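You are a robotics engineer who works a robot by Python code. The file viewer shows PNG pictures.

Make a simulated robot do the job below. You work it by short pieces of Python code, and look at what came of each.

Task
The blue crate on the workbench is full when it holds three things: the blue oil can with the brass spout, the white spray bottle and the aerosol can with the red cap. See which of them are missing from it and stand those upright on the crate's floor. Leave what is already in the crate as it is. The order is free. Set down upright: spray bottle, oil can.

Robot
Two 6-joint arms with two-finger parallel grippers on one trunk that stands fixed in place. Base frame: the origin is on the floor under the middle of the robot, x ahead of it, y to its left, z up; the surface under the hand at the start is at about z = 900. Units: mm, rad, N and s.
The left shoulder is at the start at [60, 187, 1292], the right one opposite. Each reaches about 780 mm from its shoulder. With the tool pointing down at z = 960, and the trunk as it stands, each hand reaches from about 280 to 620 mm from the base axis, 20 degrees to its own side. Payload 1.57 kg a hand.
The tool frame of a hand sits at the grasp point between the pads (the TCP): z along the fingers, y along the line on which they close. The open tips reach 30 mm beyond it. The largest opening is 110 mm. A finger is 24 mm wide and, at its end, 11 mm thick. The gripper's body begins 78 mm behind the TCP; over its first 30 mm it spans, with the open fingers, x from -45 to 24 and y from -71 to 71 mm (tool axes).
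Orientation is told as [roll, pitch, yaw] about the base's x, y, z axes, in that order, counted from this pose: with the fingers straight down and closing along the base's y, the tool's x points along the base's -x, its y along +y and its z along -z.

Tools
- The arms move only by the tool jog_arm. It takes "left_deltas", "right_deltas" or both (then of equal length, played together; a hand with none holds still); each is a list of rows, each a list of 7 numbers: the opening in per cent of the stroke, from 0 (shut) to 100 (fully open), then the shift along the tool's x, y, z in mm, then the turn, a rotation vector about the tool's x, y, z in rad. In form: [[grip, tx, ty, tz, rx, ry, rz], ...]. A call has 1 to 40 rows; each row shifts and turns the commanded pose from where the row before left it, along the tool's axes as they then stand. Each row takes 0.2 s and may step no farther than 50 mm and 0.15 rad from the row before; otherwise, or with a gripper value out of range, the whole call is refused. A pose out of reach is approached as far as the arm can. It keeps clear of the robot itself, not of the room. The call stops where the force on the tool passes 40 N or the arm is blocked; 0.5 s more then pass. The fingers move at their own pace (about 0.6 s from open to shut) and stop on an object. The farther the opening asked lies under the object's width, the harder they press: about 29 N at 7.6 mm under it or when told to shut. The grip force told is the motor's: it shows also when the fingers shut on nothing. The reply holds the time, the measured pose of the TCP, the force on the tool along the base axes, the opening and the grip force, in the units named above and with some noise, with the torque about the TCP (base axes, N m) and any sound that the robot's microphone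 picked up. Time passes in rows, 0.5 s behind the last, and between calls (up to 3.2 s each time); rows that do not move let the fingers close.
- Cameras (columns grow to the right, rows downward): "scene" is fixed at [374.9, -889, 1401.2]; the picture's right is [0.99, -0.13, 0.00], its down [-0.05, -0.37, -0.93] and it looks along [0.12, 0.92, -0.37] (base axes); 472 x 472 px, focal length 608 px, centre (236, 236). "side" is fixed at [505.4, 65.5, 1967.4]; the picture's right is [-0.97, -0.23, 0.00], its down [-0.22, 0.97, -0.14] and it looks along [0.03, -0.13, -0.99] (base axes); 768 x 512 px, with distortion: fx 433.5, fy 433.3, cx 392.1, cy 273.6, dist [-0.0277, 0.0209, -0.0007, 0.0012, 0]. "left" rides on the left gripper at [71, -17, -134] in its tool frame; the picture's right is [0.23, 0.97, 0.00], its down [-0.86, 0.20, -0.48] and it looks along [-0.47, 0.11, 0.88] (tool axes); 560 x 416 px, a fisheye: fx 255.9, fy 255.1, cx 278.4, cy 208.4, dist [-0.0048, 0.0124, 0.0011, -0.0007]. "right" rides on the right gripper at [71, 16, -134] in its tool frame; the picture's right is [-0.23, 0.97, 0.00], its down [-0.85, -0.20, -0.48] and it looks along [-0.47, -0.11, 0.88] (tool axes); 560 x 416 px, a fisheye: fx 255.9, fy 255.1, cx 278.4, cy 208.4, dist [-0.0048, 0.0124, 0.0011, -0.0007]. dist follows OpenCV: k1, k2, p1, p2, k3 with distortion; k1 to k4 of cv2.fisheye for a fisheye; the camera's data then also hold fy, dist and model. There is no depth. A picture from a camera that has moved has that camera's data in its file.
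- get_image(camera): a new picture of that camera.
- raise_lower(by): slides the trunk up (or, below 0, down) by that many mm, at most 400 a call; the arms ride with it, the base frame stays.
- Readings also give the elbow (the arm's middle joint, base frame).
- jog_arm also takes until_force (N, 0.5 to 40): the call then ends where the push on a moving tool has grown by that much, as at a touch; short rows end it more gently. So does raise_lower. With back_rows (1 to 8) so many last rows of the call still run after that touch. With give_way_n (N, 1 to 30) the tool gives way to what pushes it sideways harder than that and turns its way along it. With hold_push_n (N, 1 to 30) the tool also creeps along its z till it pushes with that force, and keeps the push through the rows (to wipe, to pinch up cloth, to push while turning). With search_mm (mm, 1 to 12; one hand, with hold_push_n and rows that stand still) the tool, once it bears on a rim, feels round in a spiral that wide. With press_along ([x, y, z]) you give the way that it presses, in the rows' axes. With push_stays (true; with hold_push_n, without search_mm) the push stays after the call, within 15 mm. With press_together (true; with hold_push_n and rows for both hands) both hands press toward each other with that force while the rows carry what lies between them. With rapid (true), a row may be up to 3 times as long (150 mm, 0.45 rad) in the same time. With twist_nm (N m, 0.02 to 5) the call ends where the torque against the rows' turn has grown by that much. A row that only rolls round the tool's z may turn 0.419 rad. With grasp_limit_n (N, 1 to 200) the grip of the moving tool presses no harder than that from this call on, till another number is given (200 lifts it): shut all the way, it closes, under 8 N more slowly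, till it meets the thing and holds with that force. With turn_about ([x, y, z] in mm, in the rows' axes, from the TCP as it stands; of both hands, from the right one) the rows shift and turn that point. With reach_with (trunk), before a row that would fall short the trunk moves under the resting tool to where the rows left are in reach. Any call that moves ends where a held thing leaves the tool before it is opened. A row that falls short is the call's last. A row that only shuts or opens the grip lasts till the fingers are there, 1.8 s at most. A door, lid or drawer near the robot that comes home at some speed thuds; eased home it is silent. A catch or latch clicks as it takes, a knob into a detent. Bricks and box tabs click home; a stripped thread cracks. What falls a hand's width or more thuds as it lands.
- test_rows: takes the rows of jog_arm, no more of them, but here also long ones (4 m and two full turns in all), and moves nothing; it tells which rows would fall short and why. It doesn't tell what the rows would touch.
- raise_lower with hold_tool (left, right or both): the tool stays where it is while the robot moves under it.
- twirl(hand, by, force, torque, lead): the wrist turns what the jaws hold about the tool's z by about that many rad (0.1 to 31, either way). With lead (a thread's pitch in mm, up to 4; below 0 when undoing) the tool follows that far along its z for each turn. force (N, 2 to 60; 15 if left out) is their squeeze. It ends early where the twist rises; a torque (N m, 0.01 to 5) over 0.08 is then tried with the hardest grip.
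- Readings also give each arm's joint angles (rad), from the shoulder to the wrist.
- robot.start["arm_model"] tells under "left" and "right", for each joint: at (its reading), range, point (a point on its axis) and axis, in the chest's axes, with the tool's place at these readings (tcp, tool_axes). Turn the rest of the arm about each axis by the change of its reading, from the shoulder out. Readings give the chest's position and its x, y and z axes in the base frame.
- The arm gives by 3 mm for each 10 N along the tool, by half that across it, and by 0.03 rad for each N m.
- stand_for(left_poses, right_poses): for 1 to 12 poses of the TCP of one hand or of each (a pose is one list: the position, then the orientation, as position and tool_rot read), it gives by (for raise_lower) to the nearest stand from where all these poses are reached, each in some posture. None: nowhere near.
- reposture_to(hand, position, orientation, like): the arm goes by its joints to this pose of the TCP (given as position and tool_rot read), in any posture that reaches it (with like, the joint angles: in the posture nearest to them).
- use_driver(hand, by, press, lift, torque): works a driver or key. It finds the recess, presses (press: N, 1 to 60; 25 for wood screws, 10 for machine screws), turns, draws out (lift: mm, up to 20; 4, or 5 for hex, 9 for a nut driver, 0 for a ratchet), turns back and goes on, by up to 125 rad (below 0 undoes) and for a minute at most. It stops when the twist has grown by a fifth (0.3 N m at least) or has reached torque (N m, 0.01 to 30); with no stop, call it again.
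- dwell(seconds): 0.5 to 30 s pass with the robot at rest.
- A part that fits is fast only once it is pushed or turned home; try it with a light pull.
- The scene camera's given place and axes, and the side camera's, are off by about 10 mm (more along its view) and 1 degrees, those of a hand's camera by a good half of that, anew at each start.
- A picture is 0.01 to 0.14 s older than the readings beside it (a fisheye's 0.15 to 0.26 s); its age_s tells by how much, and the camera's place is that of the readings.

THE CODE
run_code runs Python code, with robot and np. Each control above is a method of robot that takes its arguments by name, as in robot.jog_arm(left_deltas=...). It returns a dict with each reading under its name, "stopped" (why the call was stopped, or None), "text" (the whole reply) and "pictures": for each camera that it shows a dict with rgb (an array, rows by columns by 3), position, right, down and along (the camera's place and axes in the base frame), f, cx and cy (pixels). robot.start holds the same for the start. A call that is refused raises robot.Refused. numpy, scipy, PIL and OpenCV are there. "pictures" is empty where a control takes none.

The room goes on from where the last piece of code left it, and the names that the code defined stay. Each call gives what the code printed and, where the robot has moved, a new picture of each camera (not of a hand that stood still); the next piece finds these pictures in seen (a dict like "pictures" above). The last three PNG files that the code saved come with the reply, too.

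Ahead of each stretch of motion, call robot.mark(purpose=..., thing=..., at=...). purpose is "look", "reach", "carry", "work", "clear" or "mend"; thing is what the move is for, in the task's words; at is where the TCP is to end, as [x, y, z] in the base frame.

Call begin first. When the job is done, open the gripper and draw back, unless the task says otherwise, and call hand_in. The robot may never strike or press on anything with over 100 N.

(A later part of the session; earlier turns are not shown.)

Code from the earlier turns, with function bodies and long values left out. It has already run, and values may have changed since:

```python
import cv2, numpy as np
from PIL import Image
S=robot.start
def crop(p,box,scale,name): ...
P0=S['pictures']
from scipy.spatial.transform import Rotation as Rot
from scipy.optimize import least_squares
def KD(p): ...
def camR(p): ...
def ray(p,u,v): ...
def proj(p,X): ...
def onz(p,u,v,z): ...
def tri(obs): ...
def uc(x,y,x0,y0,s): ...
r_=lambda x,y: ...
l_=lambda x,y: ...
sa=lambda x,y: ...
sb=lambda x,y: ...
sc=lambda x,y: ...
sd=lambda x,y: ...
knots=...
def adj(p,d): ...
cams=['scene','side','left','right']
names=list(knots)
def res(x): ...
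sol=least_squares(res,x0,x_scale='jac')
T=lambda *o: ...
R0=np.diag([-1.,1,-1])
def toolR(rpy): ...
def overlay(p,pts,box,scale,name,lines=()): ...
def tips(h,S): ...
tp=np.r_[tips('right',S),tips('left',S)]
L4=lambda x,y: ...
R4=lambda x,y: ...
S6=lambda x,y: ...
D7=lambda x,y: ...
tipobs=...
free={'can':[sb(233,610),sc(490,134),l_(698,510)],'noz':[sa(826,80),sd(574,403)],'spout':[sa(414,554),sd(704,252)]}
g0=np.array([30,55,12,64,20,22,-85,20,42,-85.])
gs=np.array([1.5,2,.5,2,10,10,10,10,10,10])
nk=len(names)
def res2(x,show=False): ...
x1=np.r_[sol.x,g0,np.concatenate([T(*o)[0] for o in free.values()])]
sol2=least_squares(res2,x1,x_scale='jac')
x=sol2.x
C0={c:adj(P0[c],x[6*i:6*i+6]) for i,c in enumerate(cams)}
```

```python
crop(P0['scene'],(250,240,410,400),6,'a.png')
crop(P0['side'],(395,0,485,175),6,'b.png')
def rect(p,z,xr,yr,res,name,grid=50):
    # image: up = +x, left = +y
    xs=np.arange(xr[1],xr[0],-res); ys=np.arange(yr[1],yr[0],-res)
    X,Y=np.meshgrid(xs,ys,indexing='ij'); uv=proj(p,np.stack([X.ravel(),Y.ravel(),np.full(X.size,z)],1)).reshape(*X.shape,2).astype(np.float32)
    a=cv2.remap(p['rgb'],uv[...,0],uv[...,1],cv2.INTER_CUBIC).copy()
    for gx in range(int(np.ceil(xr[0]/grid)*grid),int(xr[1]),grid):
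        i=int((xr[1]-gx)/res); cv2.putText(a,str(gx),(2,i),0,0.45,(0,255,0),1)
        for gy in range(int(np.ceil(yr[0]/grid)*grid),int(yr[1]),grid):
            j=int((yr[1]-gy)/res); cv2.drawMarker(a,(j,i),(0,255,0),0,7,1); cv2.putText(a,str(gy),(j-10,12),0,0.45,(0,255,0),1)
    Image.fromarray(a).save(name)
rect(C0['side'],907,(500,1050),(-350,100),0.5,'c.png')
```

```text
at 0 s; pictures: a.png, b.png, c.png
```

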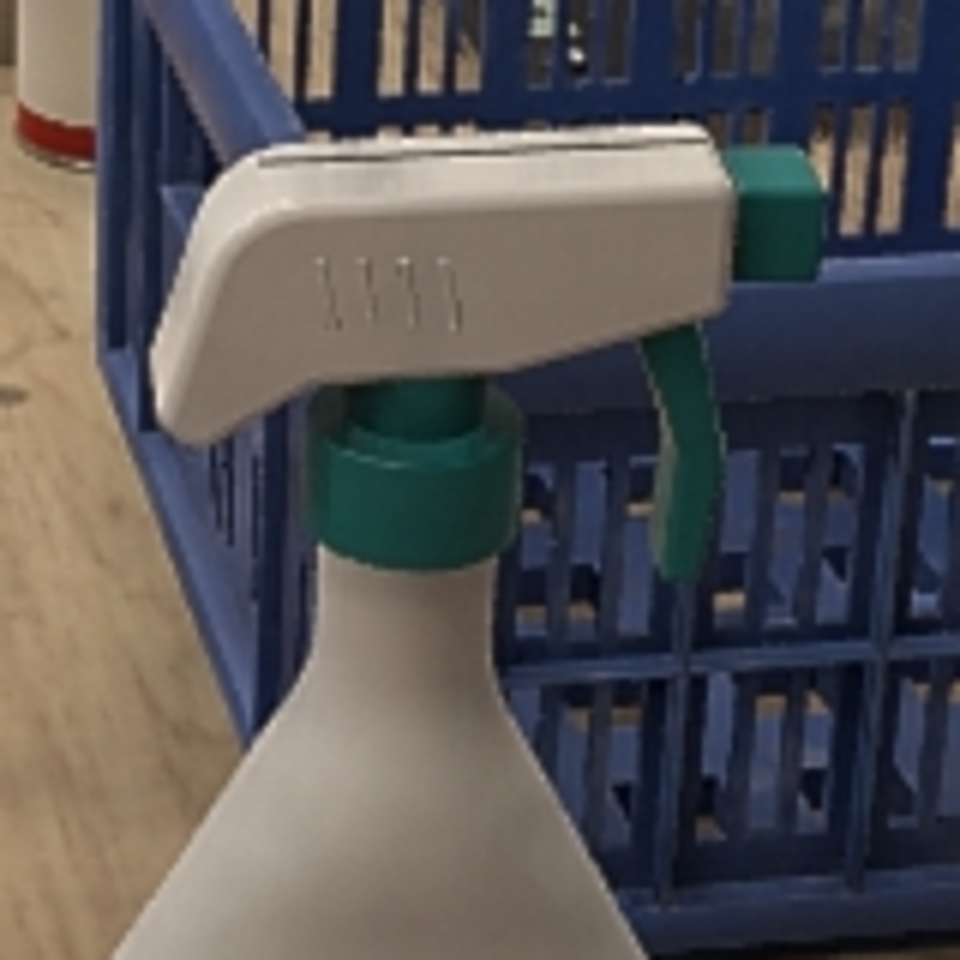

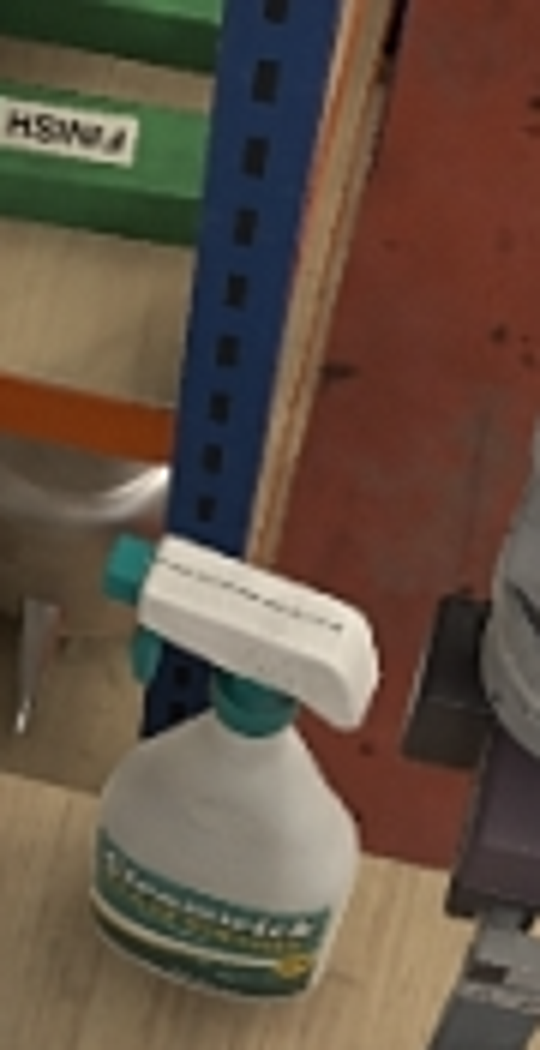

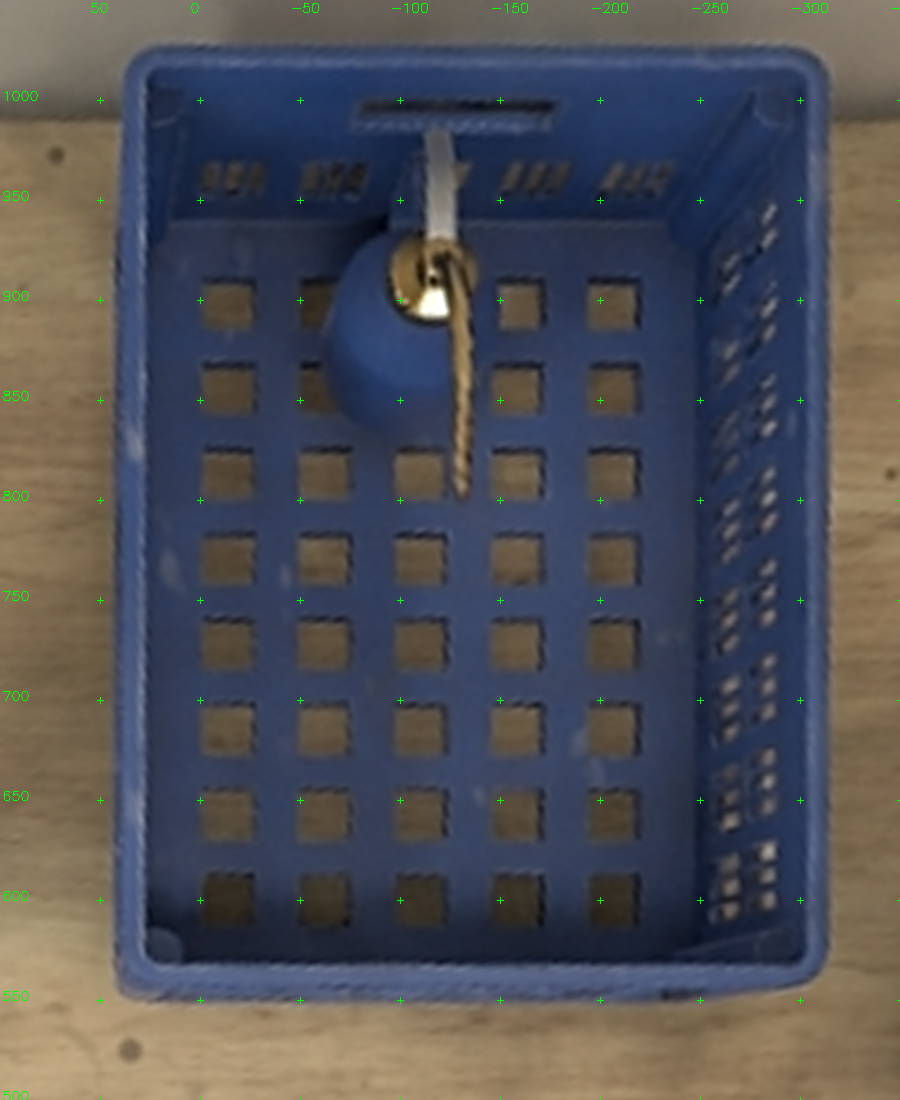

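```python
A=lambda x,y:('scene',)+uc(x,y,250,240,6)
B=lambda x,y:('side',)+uc(x,y,395,0,6)
sb_=T(A(260,164),B(344,628),R4(230,620)); sf_=T(A(708,141),B(158,561))
print('seam back',sb_,'front',sf_)
dv=sf_[0]-sb_[0]; yawb=np.arctan2(dv[1],dv[0]); print('yaw',yawb)
print('side only',onz(C0['side'],*B(344,628)[1:],1174),onz(C0['side'],*B(158,561)[1:],1174))
print('scene only',onz(C0['scene'],*A(260,164)[1:],1174),onz(C0['scene'],*A(708,141)[1:],1174))
print('right only',onz(C0['right'],*R4(230,620)[1:],1174),onz(C0['right'],*R4(254,697)[1:],1174))
n=np.array([-np.sin(yawb),np.cos(yawb),0])
def onpl(o,p0,n):
    a,d=ray(C0[o[0]],o[1],o[2]); return (a+d*((p0-a)@n)/(d@n)).round(1)
for nm,o,off in [('collar L',A(307,500),0),('collar R',A(519,500),0),('neck L',A(316,620),0),('neck R',A(494,620),0),('head side top',A(400,212),-13),('head side bot',A(400,378),-13),('head tail',A(195,445),-13),('front bot',A(728,310),-13),('trig end',A(680,580),0),('nozzle end',A(822,220),0),('body L',sd(190,930),0),('body R',sd(533,930),0)]:
    print(nm,onpl(o,sb_[0]+off*n,n))
# rack post
for v in (0,40,80): print('post side',[ray(C0['side'],*B(u,vv)[1:])[1] for u,vv in [(222,0),(165,520),(335,0),(245,550)]][v//40])
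for u,vv in [(222,0),(165,520),(335,0),(245,550)]:
    o,d=ray(C0['side'],*B(u,vv)[1:]); print([ (o+d*(y-o[1])/d[1]).round(0) for y in (-480,-520,-560)])
for u,vv in [(446,471),(470,292)]:
    o,d=ray(C0['scene'],u,vv); print('scene',[ (o+d*(y-o[1])/d[1]).round(0) for y in (-480,-520,-560)])
# can
for nm,o in [('capL',S6(620,660)),('capR',S6(821,660)),('capbotL',S6(619,725)),('bodyL',S6(617,900))]:
    print(nm,onpl(o,np.array([586.7,212.2,0]),np.array([0.18,0.98,0])))
for xx in (620,640,660,680):
    print(xx,robot.stand_for(left_poses=[[587,212,1045,0,0,0],[587,212,1250,0,0,0],[xx,-50,1250,0,0,0],[xx,-50,1050,0,0,0]],right_poses=[[521,-397,1150,0,0,-.13],[521,-397,1345,0,0,-.13],[xx,-175,1345,0,0,0],[xx,-175,1155,0,0,0]]))
```

```text
seam back (array([ 495.7, -396.9, 1169.7]), [0.3, 0.6, 0.5]) front (array([ 560.9, -405. , 1172.5]), [0.4, 0.4])
yaw -0.12359985026892979
side only [ 495.149 -394.754 1174.   ] [ 560.355 -403.945 1174.   ]
scene only [ 493.524 -406.908 1174.   ] [ 560.119 -408.185 1174.   ]
right only [ 492.961 -393.997 1174.   ] [ 516.464 -397.972 1174.   ]
collar L [ 504.6 -398.  1112.8]
collar R [ 536.9 -402.  1112.6]
neck L [ 506.7 -398.3 1091.6]
neck R [ 534.1 -401.7 1091.3]
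head side top [ 513.2 -412.2 1167.5]
head side bot [ 514.3 -412.3 1140.6]
head tail [ 484.6 -408.6 1129.7]
front bot [ 561.5 -418.2 1151.3]
trig end [ 562.4 -405.2 1098.2]
nozzle end [ 579.1 -407.3 1159.6]
body L [ 467.4 -393.4  991.9]
body R [ 573.1 -406.5  990.9]
post side [ 0.075 -0.643 -0.762]
post side [ 0.06  -0.517 -0.854]
post side [ 0.04  -0.649 -0.759]
[array([ 570., -480., 1330.]), array([ 574., -520., 1283.]), array([ 579., -560., 1235.])]
[array([ 568., -480., 1073.]), array([ 573., -520., 1007.]), array([ 578., -560.,  941.])]
[array([ 539., -480., 1338.]), array([ 541., -520., 1292.]), array([ 543., -560., 1245.])]
[array([ 537., -480., 1065.]), array([ 539., -520.,  998.]), array([ 541., -560.,  931.])]
scene [array([ 621., -480., 1001.]), array([ 597., -520., 1040.]), array([ 573., -560., 1079.])]
scene [array([ 618., -480., 1177.]), array([ 594., -520., 1199.]), array([ 571., -560., 1220.])]
capL [ 556.2  217.8 1051.7]
capR [ 618.7  206.3 1052.4]
capbotL [ 555.9  217.9 1030.1]
bodyL [555.5 217.9 970.3]
620 {'stopped': None, 'text': 'by: None', 'by': None, 'pictures': {}}
640 {'stopped': None, 'text': 'by: None', 'by': None, 'pictures': {}}
660 {'stopped': None, 'text': 'by: None', 'by': None, 'pictures': {}}
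680 {'stopped': None, 'text': 'by: None', 'by': None, 'pictures': {}}
at 0 s; pictures: scene, side
```

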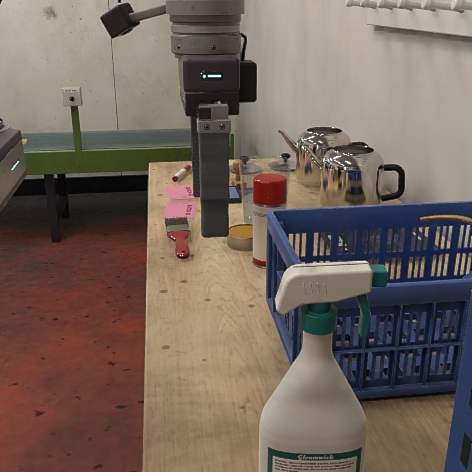

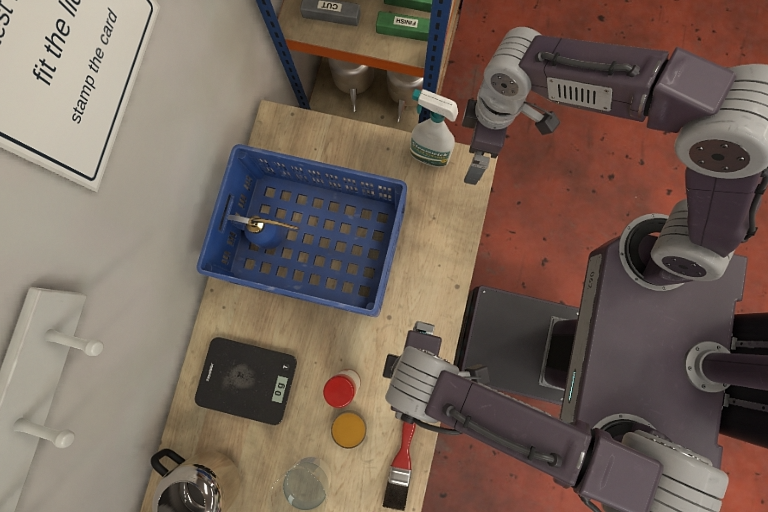

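```python
AM=S['arm_model']; chest=np.array(S['chest position']); CA=np.array(S['chest axes']).T
def fk(h,q):
    m=AM[h]; R=np.eye(3); t=np.zeros(3); pts=[]
    for i in range(7):
        a=np.array(m['axis'][i]); p=np.array(m['point'][i]); pts.append(chest+CA@(R@p+t))
        Ri=Rot.from_rotvec(a*(q[i]-m['at'][i])).as_matrix(); t=R@(p-Ri@p)+t; R=R@Ri
    return chest+CA@(R@np.array(m['tcp'])+t),CA@R@np.array(m['tool_axes']).T,np.array(pts)
def ik(h,p,R,q0):
    idx=[0,1,3,4,5,6]; rg=np.array(AM[h]['range'])[idx]
    def f(v):
        q=np.zeros(7);q[idx]=v; P,RR,_=fk(h,q); return np.r_[P-p,200*Rot.from_matrix(RR@R.T).as_rotvec()]
    s=least_squares(f,np.clip(np.array(q0)[idx],rg[:,0]+1e-3,rg[:,1]-1e-3),bounds=(rg[:,0],rg[:,1])); q=np.zeros(7);q[idx]=s.x
    return q,np.linalg.norm(s.fun)
def Rg(tilt,yaw): return toolR([0,-np.radians(tilt),np.radians(yaw)])
print(Rg(30,0)[:,2])
q=S['left_joint angles']
for p,t,y in [((537,210,1107),30,3),((587,212,1020),30,3),((587,212,1215),30,0),((635,-60,1215),30,-20),((635,-60,1025),30,-20)]:
    q,e=ik('left',np.array(p),Rg(t,y),q); print(p,q,round(e,2))
q=S['right_joint angles']
for p,t,y in [((455,-392,1220),45,-7),((519,-400,1158),45,-7),((519,-400,1350),45,-7),((650,-185,1350),45,0),((650,-185,1163),45,0)]:
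    q,e=ik('right',np.array(p),Rg(t,y),q); print(p,q,round(e,2))
Rr=toolR(S['right_tool_rot']);pr=np.array(S['right_position'])
for u,v in [(113,38),(101,17),(125,2),(138,24),(165,14),(176,50),(182,90),(185,115),(239,114),(257,101),(257,61)]:
    X=onpl(('scene',u,v),pr+np.array([0,10,0]),np.array([0,1.,0])); print((u,v),(Rr.T@(X-pr)).round(0))
print('collar top front',onpl(A(410,465),sb_[0]-16*n,n))
crop(P0['scene'],(90,0,280,130),5,'a.png')
rim=[[549,40,1068],[949,40,1068],[949,-260,1068],[549,-260,1068],[549,40,1068]]
den=lambda L:np.concatenate([np.linspace(a,b,20) for a,b in zip(L[:-1],L[1:])])
overlay(C0['scene'],[],(200,140,472,472),3,'b.png',[den(np.array(rim,float))])
overlay(C0['side'],[],(180,70,500,340),3,'c.png',[den(np.array(rim,float))])
```

```text
[ 0.5    0.    -0.866]
(537, 210, 1107) [ 0.046  0.602  0.     1.957 -0.055  0.059  0.061] 0.0
(587, 212, 1020) [ 0.045  0.949  0.     1.672  0.874 -0.005 -0.868] 0.0
(587, 212, 1215) [ 0.061  0.524  0.     1.575  0.061  0.521 -0.106] 0.0
(635, -60, 1215) [-0.42   0.943  0.     0.79  -0.046  0.886  0.091] 0.0
(635, -60, 1025) [-0.42   1.235  0.     0.959 -0.086  0.426  0.14 ] 0.0
(455, -392, 1220) [ 0.687  0.244  0.     2.193  1.563  0.388 -1.984] 0.0
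(519, -400, 1158) [ 0.587  0.548  0.     1.998  1.95   0.348 -2.312] 0.0
(519, -400, 1350) [ 0.587  0.224  0.     1.645  0.574  0.623 -0.825] 0.0
(650, -185, 1350) [-0.006  0.492  0.     1.238 -0.007  0.626  0.009] 0.0
(650, -185, 1163) [-0.006  0.721  0.     1.617 -0.207  0.019  0.211] 0.0
(113, 38) [  83.   10. -138.]
(101, 17) [  92.   10. -156.]
(125, 2) [  70.   10. -169.]
(138, 24) [  60.   10. -150.]
(165, 14) [  35.   10. -158.]
(176, 50) [  26.   10. -127.]
(182, 90) [ 22.  10. -91.]
(185, 115) [ 20.  10. -67.]
(239, 114) [-32.  10. -67.]
(257, 101) [-50.  10. -79.]
(257, 61) [ -49.   10. -116.]
collar top front [ 515.6 -415.5 1127.7]
at 0 s; pictures: a.png, b.png, c.png
```

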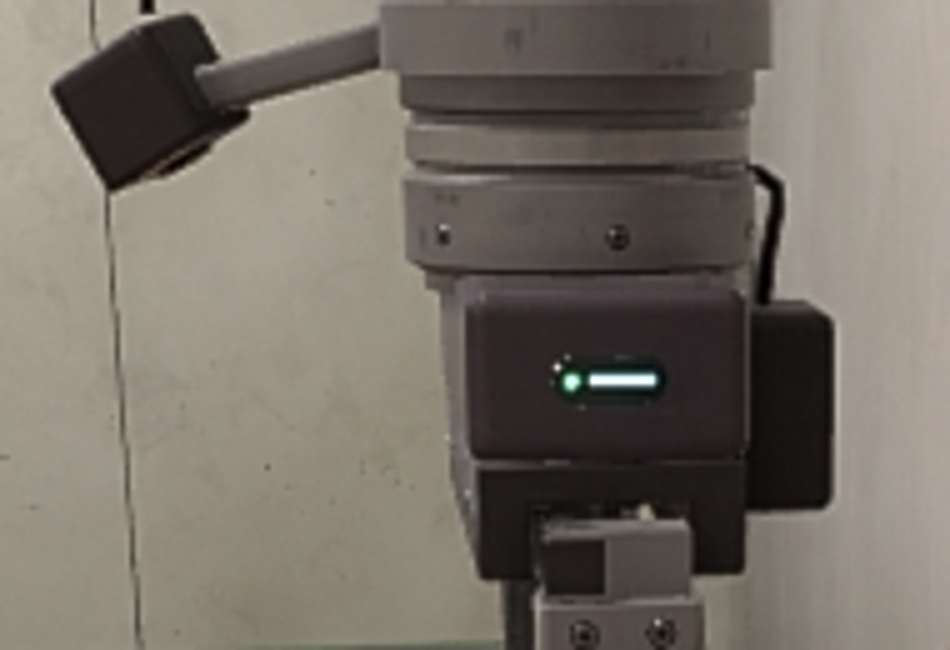

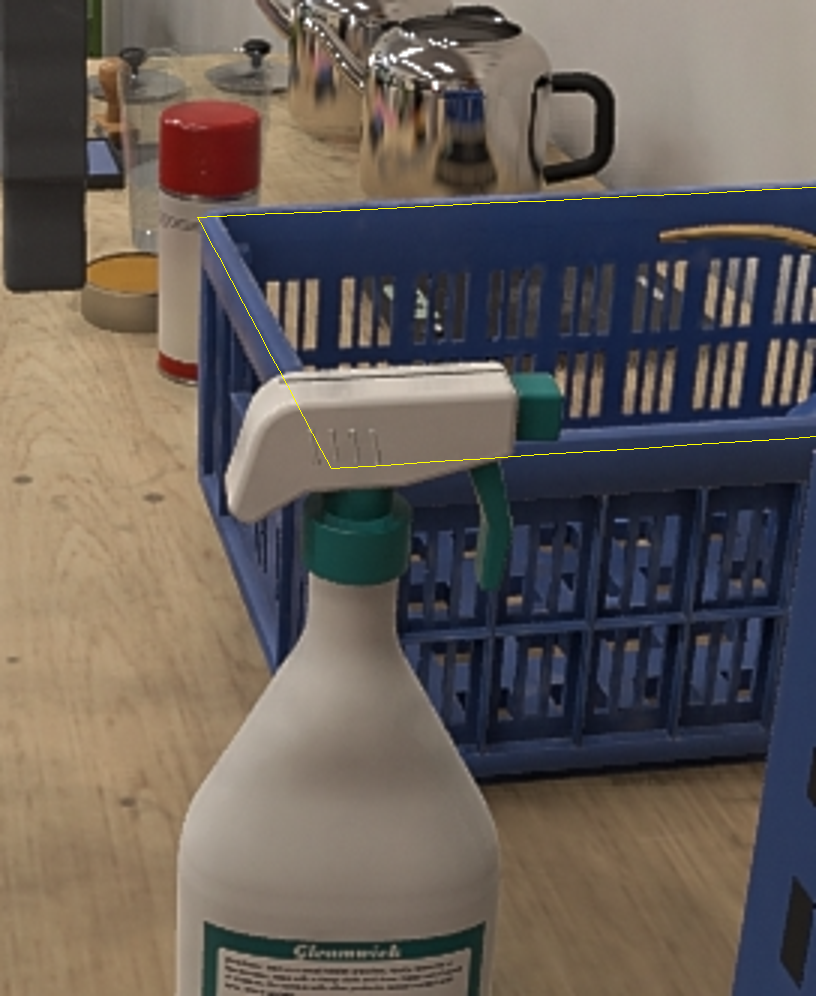

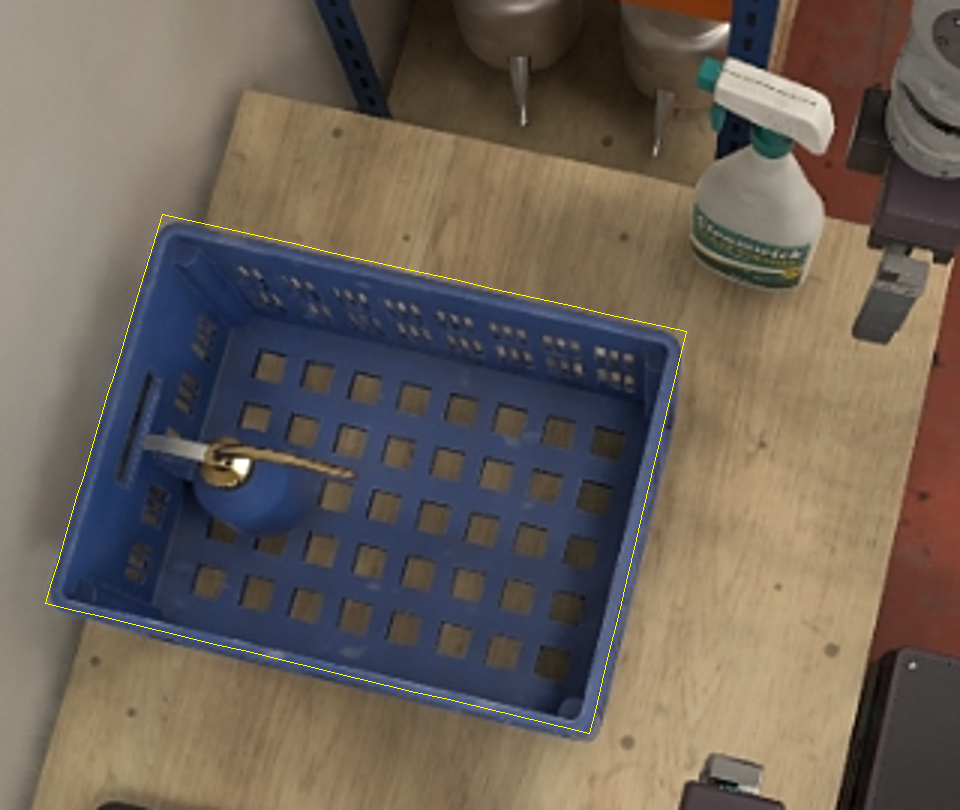

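```python
from scipy.spatial.transform import Slerp
def rounded(pts,r):
    pts=[np.array(p,float) for p in pts]; out=[pts[0]]
    rs=r if hasattr(r,'__len__') else [r]*(len(pts)-2)
    for a,b,c,r in zip(pts[:-2],pts[1:-1],pts[2:],rs):
        la,lc=np.linalg.norm(a-b),np.linalg.norm(c-b); ra,rc=(r if hasattr(r,'__len__') else (r,r))
        s=b+(a-b)/la*min(ra,la*.95); e=b+(c-b)/lc*min(rc,lc*.95)
        for t in np.linspace(0,1,25): out.append((1-t)**2*s+2*t*(1-t)*b+t*t*e)
    out.append(pts[-1]); return np.array(out)
def sample(pts,r=40,step=32,nmin=3,ramp=3):
    P=rounded(pts,r); s=np.r_[0,np.cumsum(np.linalg.norm(np.diff(P,axis=0),axis=1))]
    n=nmin
    while True:
        i=np.arange(n)+.5; w=np.minimum(1,np.minimum(i,n-i)/ramp+0.1)
        if s[-1]*w.max()/w.sum()<=step: break
        n+=1
    u=np.cumsum(w)/w.sum()
    return np.stack([np.interp(u*s[-1],s,P[:,k]) for k in range(3)],1),u
def mkrows(p0,R_0,Ps,Rs,gs):
    rows=[];p=np.array(p0,float);R=R_0
    for P,Q,g in zip(Ps,Rs,gs):
        rows.append([float(g)]+[float(v) for v in R.T@(P-p)]+[float(v) for v in Rot.from_matrix(R.T@Q).as_rotvec()]); p,R=P,Q
    return rows
def slerp(Ra,Rb,u): return Slerp([0,1],Rot.from_matrix([Ra,Rb]))(np.clip(u,0,1)).as_matrix()
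def azL(p): return np.degrees(np.arctan2(p[1]-187.4,p[0]-60.5))
def dry(h,q,Ps,Rs,show=True):
    Q=[]
    for P,R in zip(Ps,Rs):
        q,e=ik(h,P,R,q); Q.append(np.r_[P,q[[0,1,3,4,5,6]],e])
    if show: print(np.array(Q).round(2))
    return q
TC=27; gC=np.array([586.7,212.2,1018.]); RC=Rg(TC,azL(gC)); preC=gC-105*RC[:,2]
pl=np.array(S['left_position']);Rl=toolR(S['left_tool_rot'])
Ps,u=sample([pl,preC-45*RC[:,2],preC],r=[(70,40)],step=32); Rs=slerp(Rl,RC,u*1.1)
rowsL1=mkrows(pl,Rl,Ps,Rs,[100]*len(Ps))
q=dry('left',S['left_joint angles'],Ps,Rs)
plC=np.array([628,-55,1035.])
Ps2,u2=sample([gC,gC+[0,0,205],plC+[0,0,188],plC],r=[(60,60),(35,30)],step=36); Rs2=[Rg(TC,azL(p)) for p in Ps2]
q=dry('left',q,Ps2,Rs2)
allr=mkrows(pl,Rl,[preC,gC]+list(Ps2),[RC,RC]+Rs2,[100]*50)
print(robot.test_rows(left_deltas=allr)['text'])
TB=34; gB=np.array([519.5,-399.9,1159.]); RB=Rg(TB,np.degrees(yawb)); preB=gB-70*RB[:,2]
plB=np.array([645,-180,1175.])
Ps3,u3=sample([gB,gB+[0,0,198],plB+[0,0,182],plB],r=[(50,50),(35,25)],step=36); Rs3=[Rg(TB,np.degrees(yawb)*(p[1]-plB[1])/(gB[1]-plB[1])) for p in Ps3]
q=dry('right',S['right_joint angles'],[preB,gB]+list(Ps3),[RB,RB]+Rs3)
print(robot.test_rows(right_deltas=mkrows(pr,Rr,[preB,gB]+list(Ps3),[RB,RB]+Rs3,[100]*50))['text'])
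```

```text
[[ 465.6   121.95 1246.52   -0.16    0.45    1.43   -0.      1.24    0.17
     0.  ]
 [ 472.12  132.65 1234.86   -0.14    0.44    1.5    -0.01    1.13    0.15
     0.  ]
 [ 482.27  149.28 1216.73   -0.1     0.43    1.6    -0.02    0.97    0.13
     0.  ]
 [ 493.14  167.09 1197.29   -0.06    0.43    1.7    -0.03    0.8     0.1
     0.  ]
 [ 504.34  183.8  1177.09   -0.02    0.44    1.78   -0.03    0.62    0.07
     0.  ]
 [ 516.18  197.9  1155.33    0.02    0.48    1.85   -0.02    0.43    0.04
     0.  ]
 [ 527.88  207.09 1133.32    0.04    0.53    1.9    -0.01    0.26    0.01
     0.  ]
 [ 535.63  209.74 1118.33    0.05    0.58    1.9     0.      0.19    0.
     0.  ]
 [ 539.08  209.96 1111.56    0.05    0.61    1.89    0.      0.18   -0.
     0.  ]]
[[ 586.7   212.2  1027.52    0.05    0.94    1.62    0.      0.11   -0.
     0.  ]
 [ 586.7   212.2  1048.95    0.05    0.88    1.63    0.      0.16   -0.
     0.  ]
 [ 586.7   212.2  1082.28    0.05    0.8     1.64    0.      0.24   -0.
     0.  ]
 [ 586.7   212.2  1118.      0.05    0.72    1.62    0.      0.33   -0.
     0.  ]
 [ 586.7   212.2  1153.71    0.05    0.65    1.59    0.      0.43   -0.
     0.  ]
 [ 587.26  208.55 1189.06    0.04    0.59    1.54    0.      0.54   -0.
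     0.  ]
 [ 590.65  186.67 1215.88   -0.      0.56    1.48    0.      0.63   -0.
     0.  ]
 [ 595.94  152.43 1223.     -0.07    0.58    1.42    0.      0.67   -0.
     0.  ]
 [ 601.39  117.14 1223.     -0.13    0.61    1.37    0.      0.7    -0.
     0.  ]
 [ 606.85   81.85 1223.     -0.19    0.65    1.29    0.      0.73   -0.
     0.  ]
 [ 612.3    46.55 1223.     -0.25    0.7     1.19    0.      0.77   -0.
     0.  ]
 [ 617.76   11.26 1223.     -0.31    0.77    1.07    0.      0.83   -0.
     0.  ]
 [ 623.21  -24.03 1222.9    -0.36    0.86    0.91    0.      0.91   -0.
     0.  ]
 [ 627.66  -52.82 1206.17   -0.4     0.95    0.78    0.      0.94   -0.
     0.  ]
 [ 628.    -55.   1170.71   -0.4     0.98    0.87    0.      0.82   -0.
     0.  ]
 [ 628.    -55.   1135.     -0.4     1.02    0.93    0.      0.72   -0.
     0.  ]
 [ 628.    -55.   1099.28   -0.4     1.08    0.96    0.      0.63   -0.
     0.  ]
 [ 628.    -55.   1065.95   -0.4     1.14    0.97    0.      0.57   -0.
     0.  ]
 [ 628.    -55.   1044.52   -0.4     1.19    0.96    0.      0.53   -0.
     0.  ]
 [ 628.    -55.   1035.     -0.4     1.21    0.95    0.      0.51   -0.
     0.  ]]
every row is in reach
[[ 480.66 -395.07 1217.03    0.59    0.34    1.91    0.65    0.43   -1.
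     0.  ]
 [ 519.5  -399.9  1159.      0.54    0.56    1.81    0.82    0.32   -1.15
     0.  ]
 [ 519.5  -399.9  1168.14    0.54    0.54    1.8     0.76    0.34   -1.09
     0.  ]
 [ 519.5  -399.9  1188.71    0.54    0.5     1.78    0.65    0.39   -0.97
     0.  ]
 [ 519.5  -399.9  1220.7     0.54    0.44    1.73    0.52    0.47   -0.83
     0.  ]
 [ 519.5  -399.9  1254.98    0.54    0.39    1.66    0.43    0.58   -0.72
     0.  ]
 [ 519.5  -399.9  1289.26    0.54    0.36    1.57    0.37    0.69   -0.64
     0.  ]
 [ 520.32 -398.47 1323.42    0.54    0.34    1.47    0.32    0.81   -0.58
     0.  ]
 [ 529.75 -381.94 1350.6     0.49    0.34    1.36    0.27    0.9    -0.49
     0.  ]
 [ 546.24 -353.05 1357.      0.41    0.35    1.32    0.22    0.91   -0.4
     0.  ]
 [ 563.23 -323.28 1357.      0.33    0.37    1.29    0.17    0.91   -0.31
     0.  ]
 [ 580.22 -293.51 1357.      0.25    0.41    1.23    0.13    0.92   -0.23
     0.  ]
 [ 597.21 -263.74 1357.      0.17    0.45    1.16    0.09    0.94   -0.16
     0.  ]
 [ 614.2  -233.97 1357.      0.1     0.51    1.06    0.05    0.98   -0.09
     0.  ]
 [ 631.19 -204.2  1356.7     0.03    0.59    0.93    0.01    1.03   -0.02
     0.  ]
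 [ 644.54 -180.81 1339.46   -0.01    0.64    0.9    -0.01    1.      0.02
     0.  ]
 [ 645.   -180.   1305.26   -0.02    0.63    1.06   -0.01    0.86    0.02
     0.  ]
 [ 645.   -180.   1270.98   -0.02    0.64    1.18   -0.01    0.73    0.02
     0.  ]
 [ 645.   -180.   1236.7    -0.02    0.66    1.27   -0.02    0.61    0.03
     0.  ]
 [ 645.   -180.   1204.71   -0.02    0.7     1.34   -0.02    0.51    0.03
     0.  ]
 [ 645.   -180.   1184.14   -0.02    0.73    1.37   -0.02    0.45    0.03
     0.  ]
 [ 645.   -180.   1175.     -0.02    0.74    1.38   -0.02    0.42    0.03
     0.  ]]
every row is in reach
at 0 s; pictures: scene, side
```

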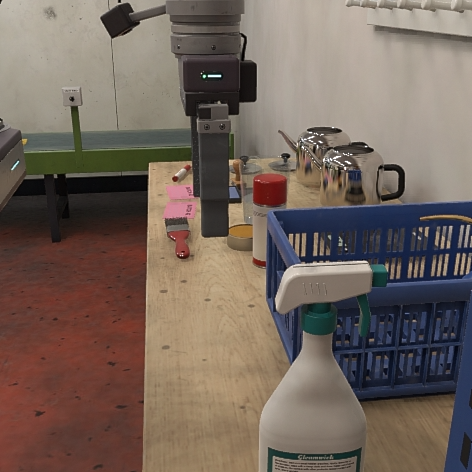

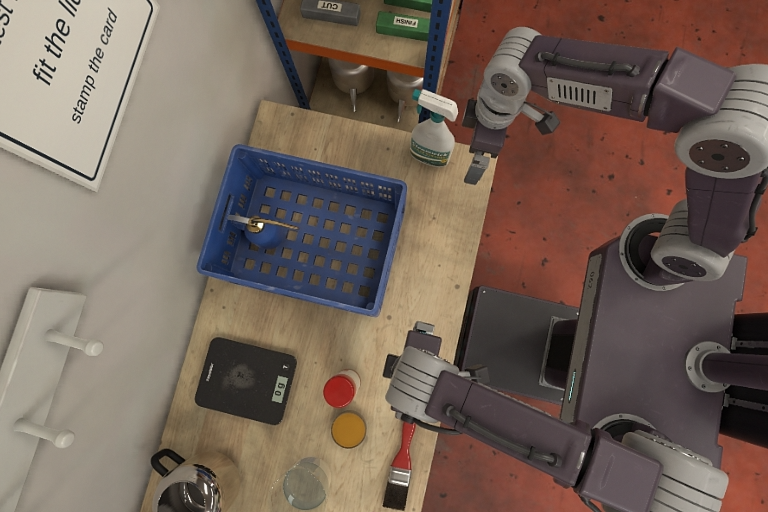

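```python
gC=np.array([586.7,212.2,1021.]); RC=Rg(TC,azL(gC)); preC=gC-105*RC[:,2]
Ps,u=sample([pl,preC-45*RC[:,2],preC],r=[(70,40)],step=32); Rs=slerp(Rl,RC,u*1.1)
robot.mark(purpose='reach',thing='aerosol can with the red cap',at=[float(v) for v in gC])
r=robot.jog_arm(left_deltas=mkrows(pl,Rl,Ps,Rs,[100]*len(Ps)))
print(r['text']); print(preC)
```

```text
clock: 3.0
left_position: [536.8, 212.1, 1116.9]
left_tool_rot: [-0.001, -0.47, 0.05]
left_contact_force: [-0.1, -0.1, 0.8]
left_ft_torque: [-0.02, -0.04, 0.02]
left_gripper_width: 109.9
left_grip_force: 0.0
left_joint angles: [0.052, 0.586, 0.0, 1.895, 0.014, 0.188, -0.017]
left_elbow: [244.7, 195.4, 1512.7]
right_position: [429.7, -300.7, 1220.1]
right_tool_rot: [-0.001, 0.003, 0.0]
right_contact_force: [-0.7, 0.4, 0.5]
right_ft_torque: [-0.03, 0.0, 0.03]
right_gripper_width: 109.9
right_grip_force: 0.0
right_joint angles: [0.297, 0.41, 0.0, 1.607, 0.0, 1.124, -0.297]
right_elbow: [197.5, -228.3, 1542.1]
left joints allow a turn about the tool's z of: [2.967, -2.967]
trunk travel left (down, up): [-820.0, 170.0]
chest position: [2.4, -0.3, 1292.2]
chest axes: [[1.0, 0.0, -0.0015], [0.0, 1.0, 0.0003], [0.0015, -0.0003, 1.0]]
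[ 539.084  209.956 1114.556]
at 3 s; pictures: scene, left, side
```

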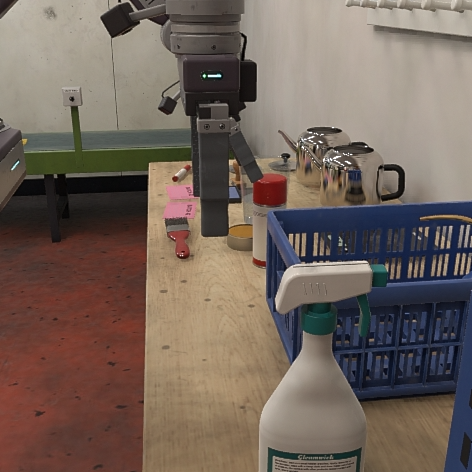

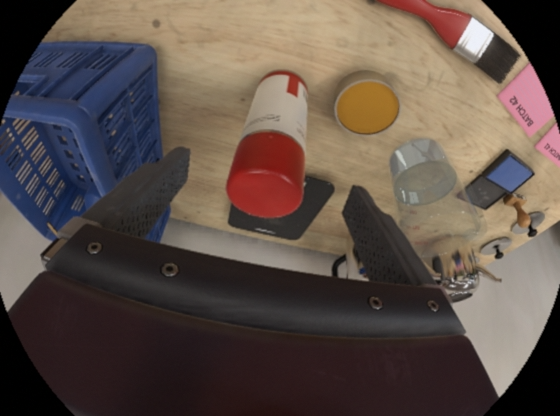

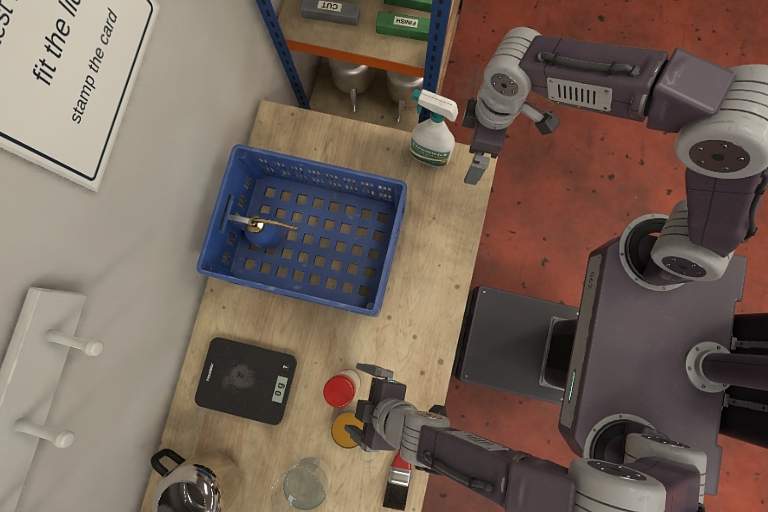

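```python
HC={}
for h in('left','right'):
    R=toolR(S[h+'_tool_rot']);p=np.array(S[h+'_position'])
    HC[h]=(R.T@(C0[h]['position']-p),R.T@camR(C0[h]))
def pose(h,r): return np.array(r[h+'_position'],float),toolR(r[h+'_tool_rot'])
def hcam(h,pic,r):
    p,R=pose(h,r); q=dict(pic); q['position']=p+R@HC[h][0]; q['right'],q['down'],q['along']=(R@HC[h][1]).T; return q
def fcam(c,pic):
    q=dict(C0[c]); q['rgb']=pic['rgb']; return q
def circ(c,rad,z): a=np.linspace(0,2*np.pi,50); return np.stack([c[0]+rad*np.cos(a),c[1]+rad*np.sin(a),np.full(50,z)],1)
cL1=hcam('left',seen['left'],r)
kn=np.c_[x[25:25+2*nk].reshape(-1,2),np.full(nk,x[24])]
overlay(cL1,kn[:9],(120,0,420,260),4,'a.png',[circ(gC,31,1072),circ(gC,32,1028),circ(gC,32,902)])
overlay(fcam('side',seen['side']),tips('left',r),(300,340,440,470),7,'b.png',[circ(gC,31,1072),circ(gC,32,902)])
overlay(fcam('scene',seen['scene']),tips('left',r),(200,120,320,280),6,'c.png',[circ(gC,31,1072),circ(gC,32,1028),circ(gC,32,902)])
```

```text
at 3 s; pictures: a.png, b.png, c.png
```

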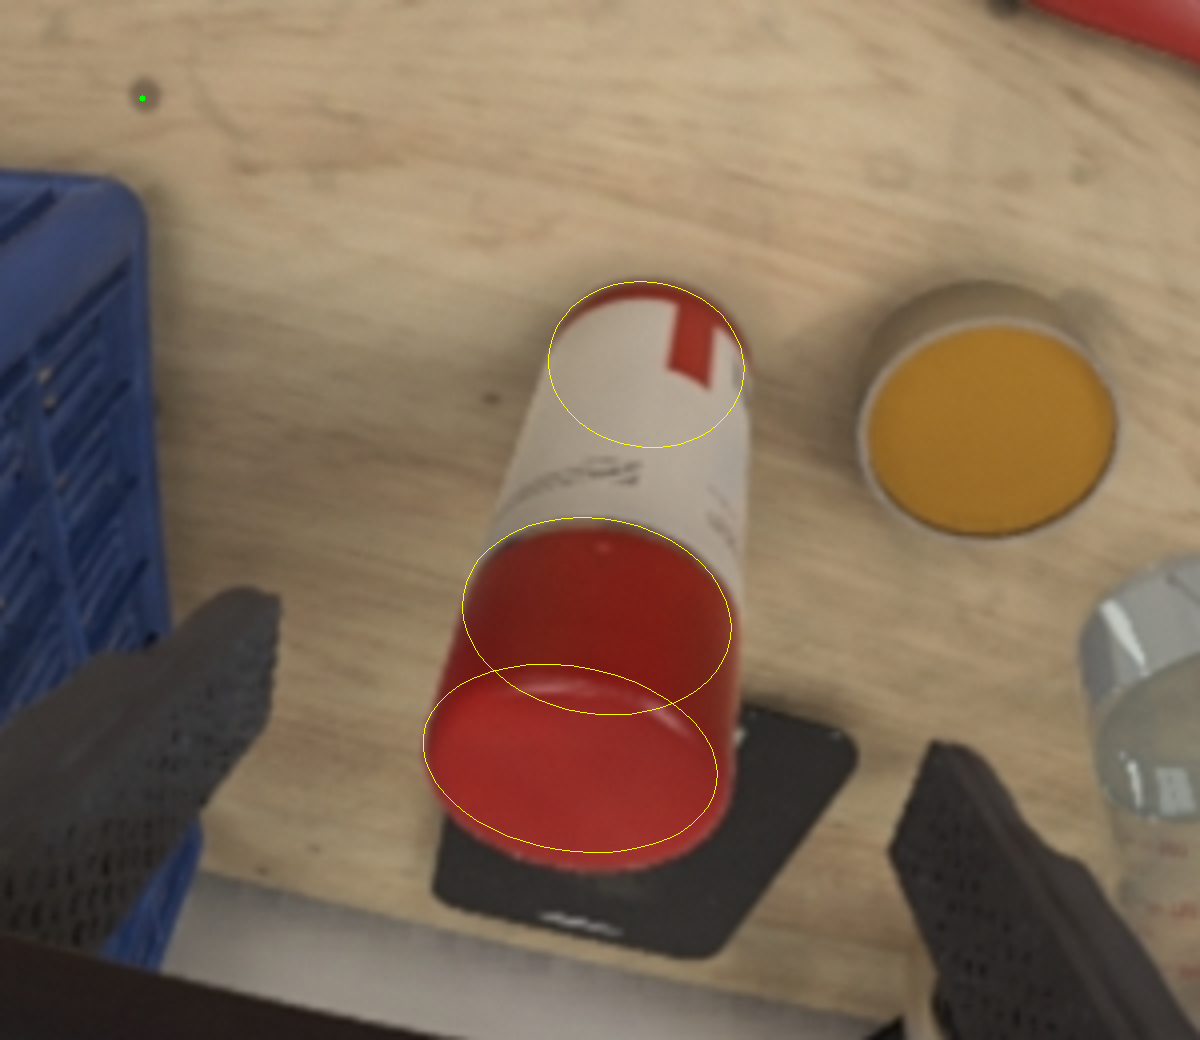

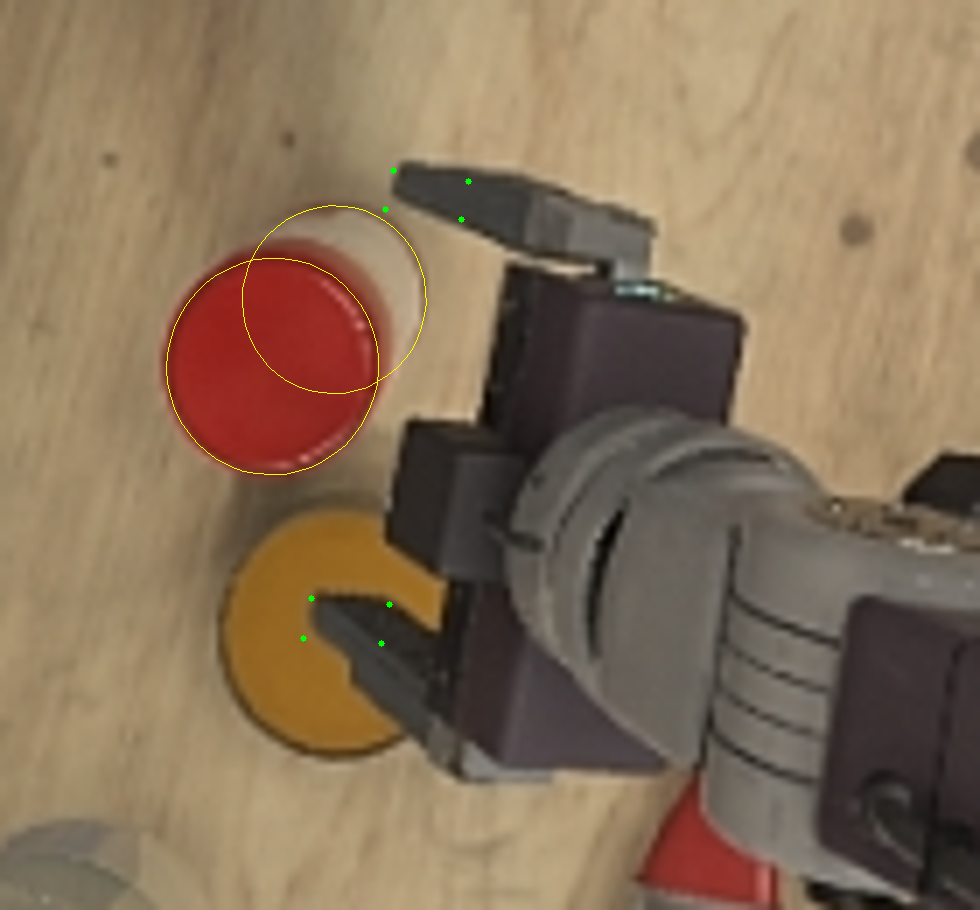

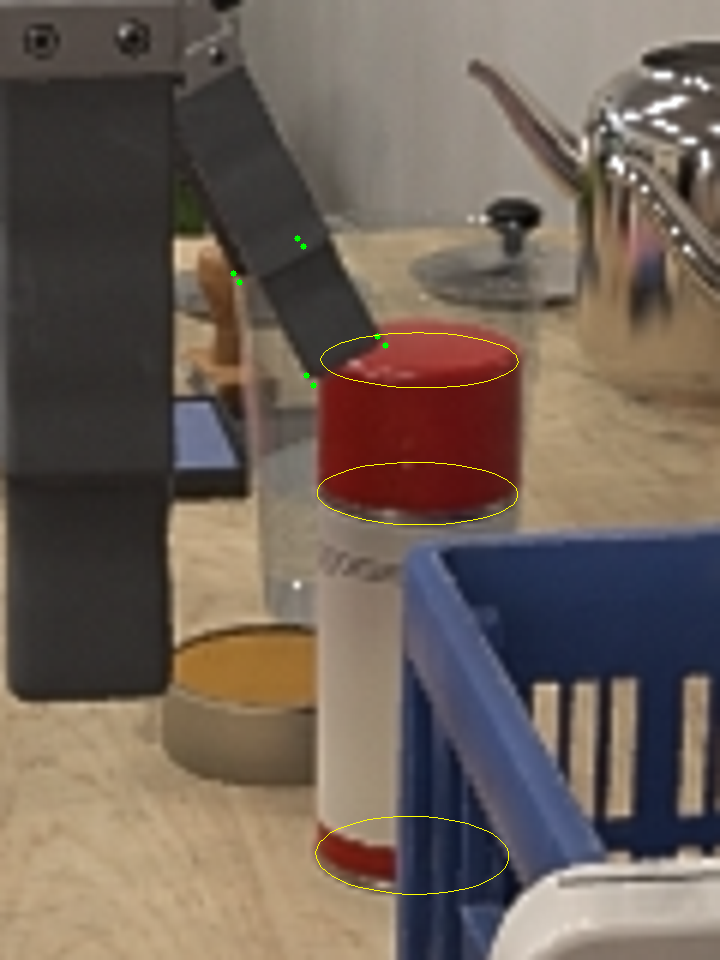

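```python
gC=np.array([587.3,213.3,1021.])
p,R=pose('left',r)
Ps,u=sample([p,gC],step=24,ramp=2); Rs=slerp(R,RC,u)
r=robot.jog_arm(left_deltas=mkrows(p,R,Ps,Rs,[100]*len(Ps)))
def brief(h,r): print(r['stopped'],{k:r[h+'_'+k] for k in('position','tool_rot','contact_force','ft_torque','gripper_width','grip_force')},[l for l in r['text'].split('\n') if 'sound' in l or 'mean' in l])
brief('left',r)
p,R=pose('left',r)
if r['stopped'] is None and abs((R.T@(p-gC))[1])<3 and np.linalg.norm(p-gC)<6:
    r=robot.jog_arm(left_deltas=[[75,0,0,0,0,0,0],[64,0,0,0,0,0,0],[45,0,0,0,0,0,0],[45,0,0,0,0,0,0]]); brief('left',r)
```

```text
None {'position': [588.4, 213.7, 1018.6], 'tool_rot': [-0.001, -0.47, 0.05], 'contact_force': [0.4, 0.1, -0.8], 'ft_torque': [0.01, 0.01, 0.03], 'gripper_width': 109.9, 'grip_force': 0.0} []
None {'position': [589.6, 213.1, 1019.0], 'tool_rot': [-0.001, -0.469, 0.05], 'contact_force': [0.0, 0.2, -0.3], 'ft_torque': [-0.04, -0.02, -0.02], 'gripper_width': 65.6, 'grip_force': 29.1} ['left_mean force: [0.07, 0.24, -0.06]', 'right_mean force: [-0.11, 0.04, -0.09]']
at 7 s; pictures: scene, left, side
```

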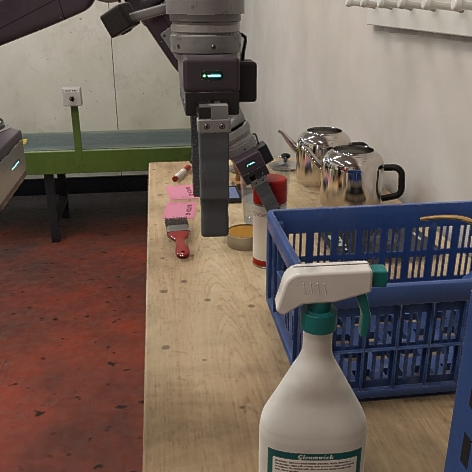

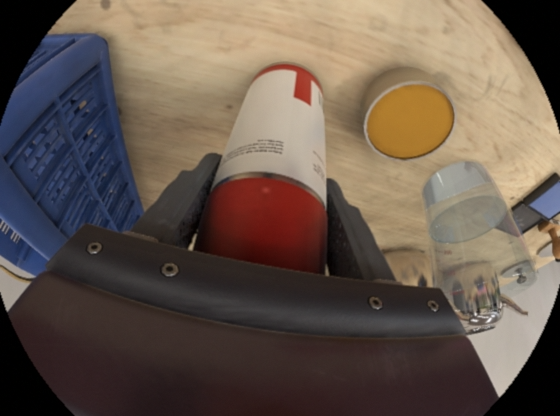

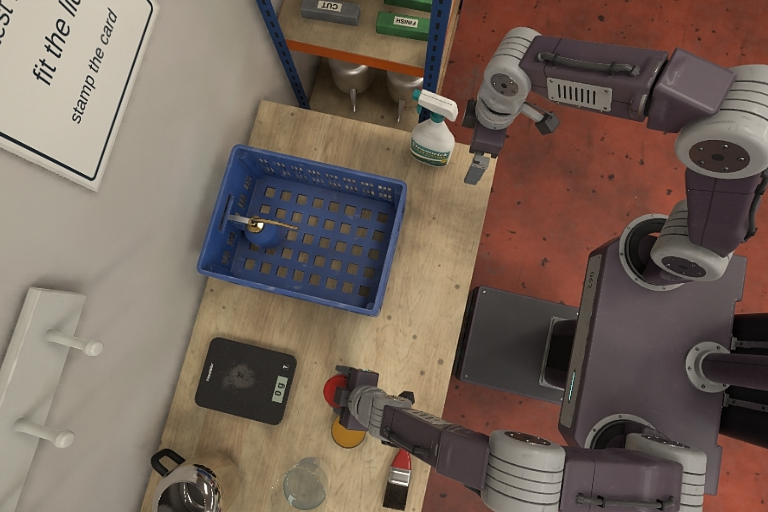

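```python
imgGripL=seen['left']['rgb'].copy()
p,R=pose('left',r); zgripC=p[2]
plC=np.array([630,-57,1042.])
Ps,u=sample([p,[p[0],p[1],1225],[plC[0],plC[1],1225],plC],r=[(60,60),(35,30)],step=34)
Rs=[Rot.from_euler('z',azL(P)-azL(p),degrees=True).as_matrix()@R for P in Ps]
rows=mkrows(p,R,Ps,Rs,[45]*len(Ps))
t=robot.test_rows(left_deltas=rows)['text']; print(t,len(rows))
if 'every row' in t:
    robot.mark(purpose='carry',thing='aerosol can with the red cap',at=[630,-57,1024])
    r=robot.jog_arm(left_deltas=rows); brief('left',r); print(r['chest position'])
```

```text
every row is in reach 21
None {'position': [628.3, -57.7, 1041.6], 'tool_rot': [0.005, -0.467, -0.41], 'contact_force': [0.1, -0.5, -3.7], 'ft_torque': [-0.03, 0.01, 0.01], 'gripper_width': 65.6, 'grip_force': 28.8} []
[3.2, -1.0, 1292.1]
at 12 s; pictures: scene, left, side
```

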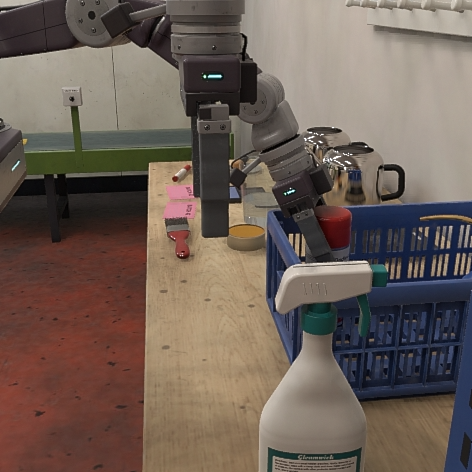

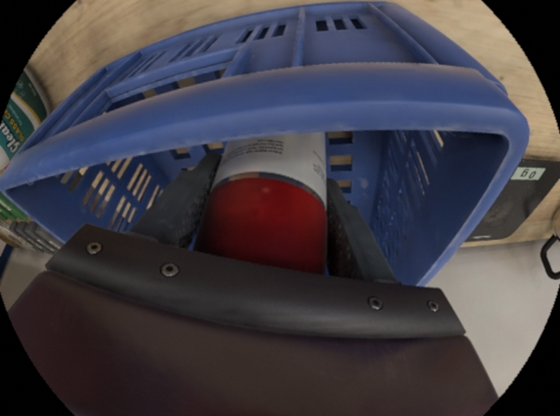

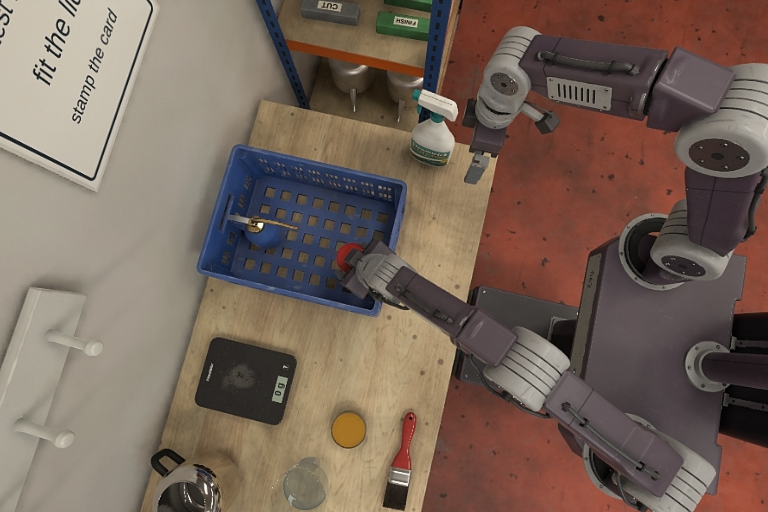

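```python
p,R=pose('left',r)
dz=np.cumsum([5,4,3,2,2,2,2,2,2])
r=robot.jog_arm(left_deltas=mkrows(p,R,[p-[0,0,d] for d in dz],[R]*len(dz),[45]*len(dz)),until_force=3.5); brief('left',r)
```

```text
stopped in row 5 (left hand): the force on the tool changed by as much as was asked; the commanded pose now lies on the row's line, as far along as the tool got {'position': [627.4, -57.0, 1029.9], 'tool_rot': [0.005, -0.465, -0.408], 'contact_force': [0.9, 0.6, -1.8], 'ft_torque': [-0.01, 0.01, -0.06], 'gripper_width': 65.6, 'grip_force': 28.7} []
at 13 s; pictures: scene, left, side
```

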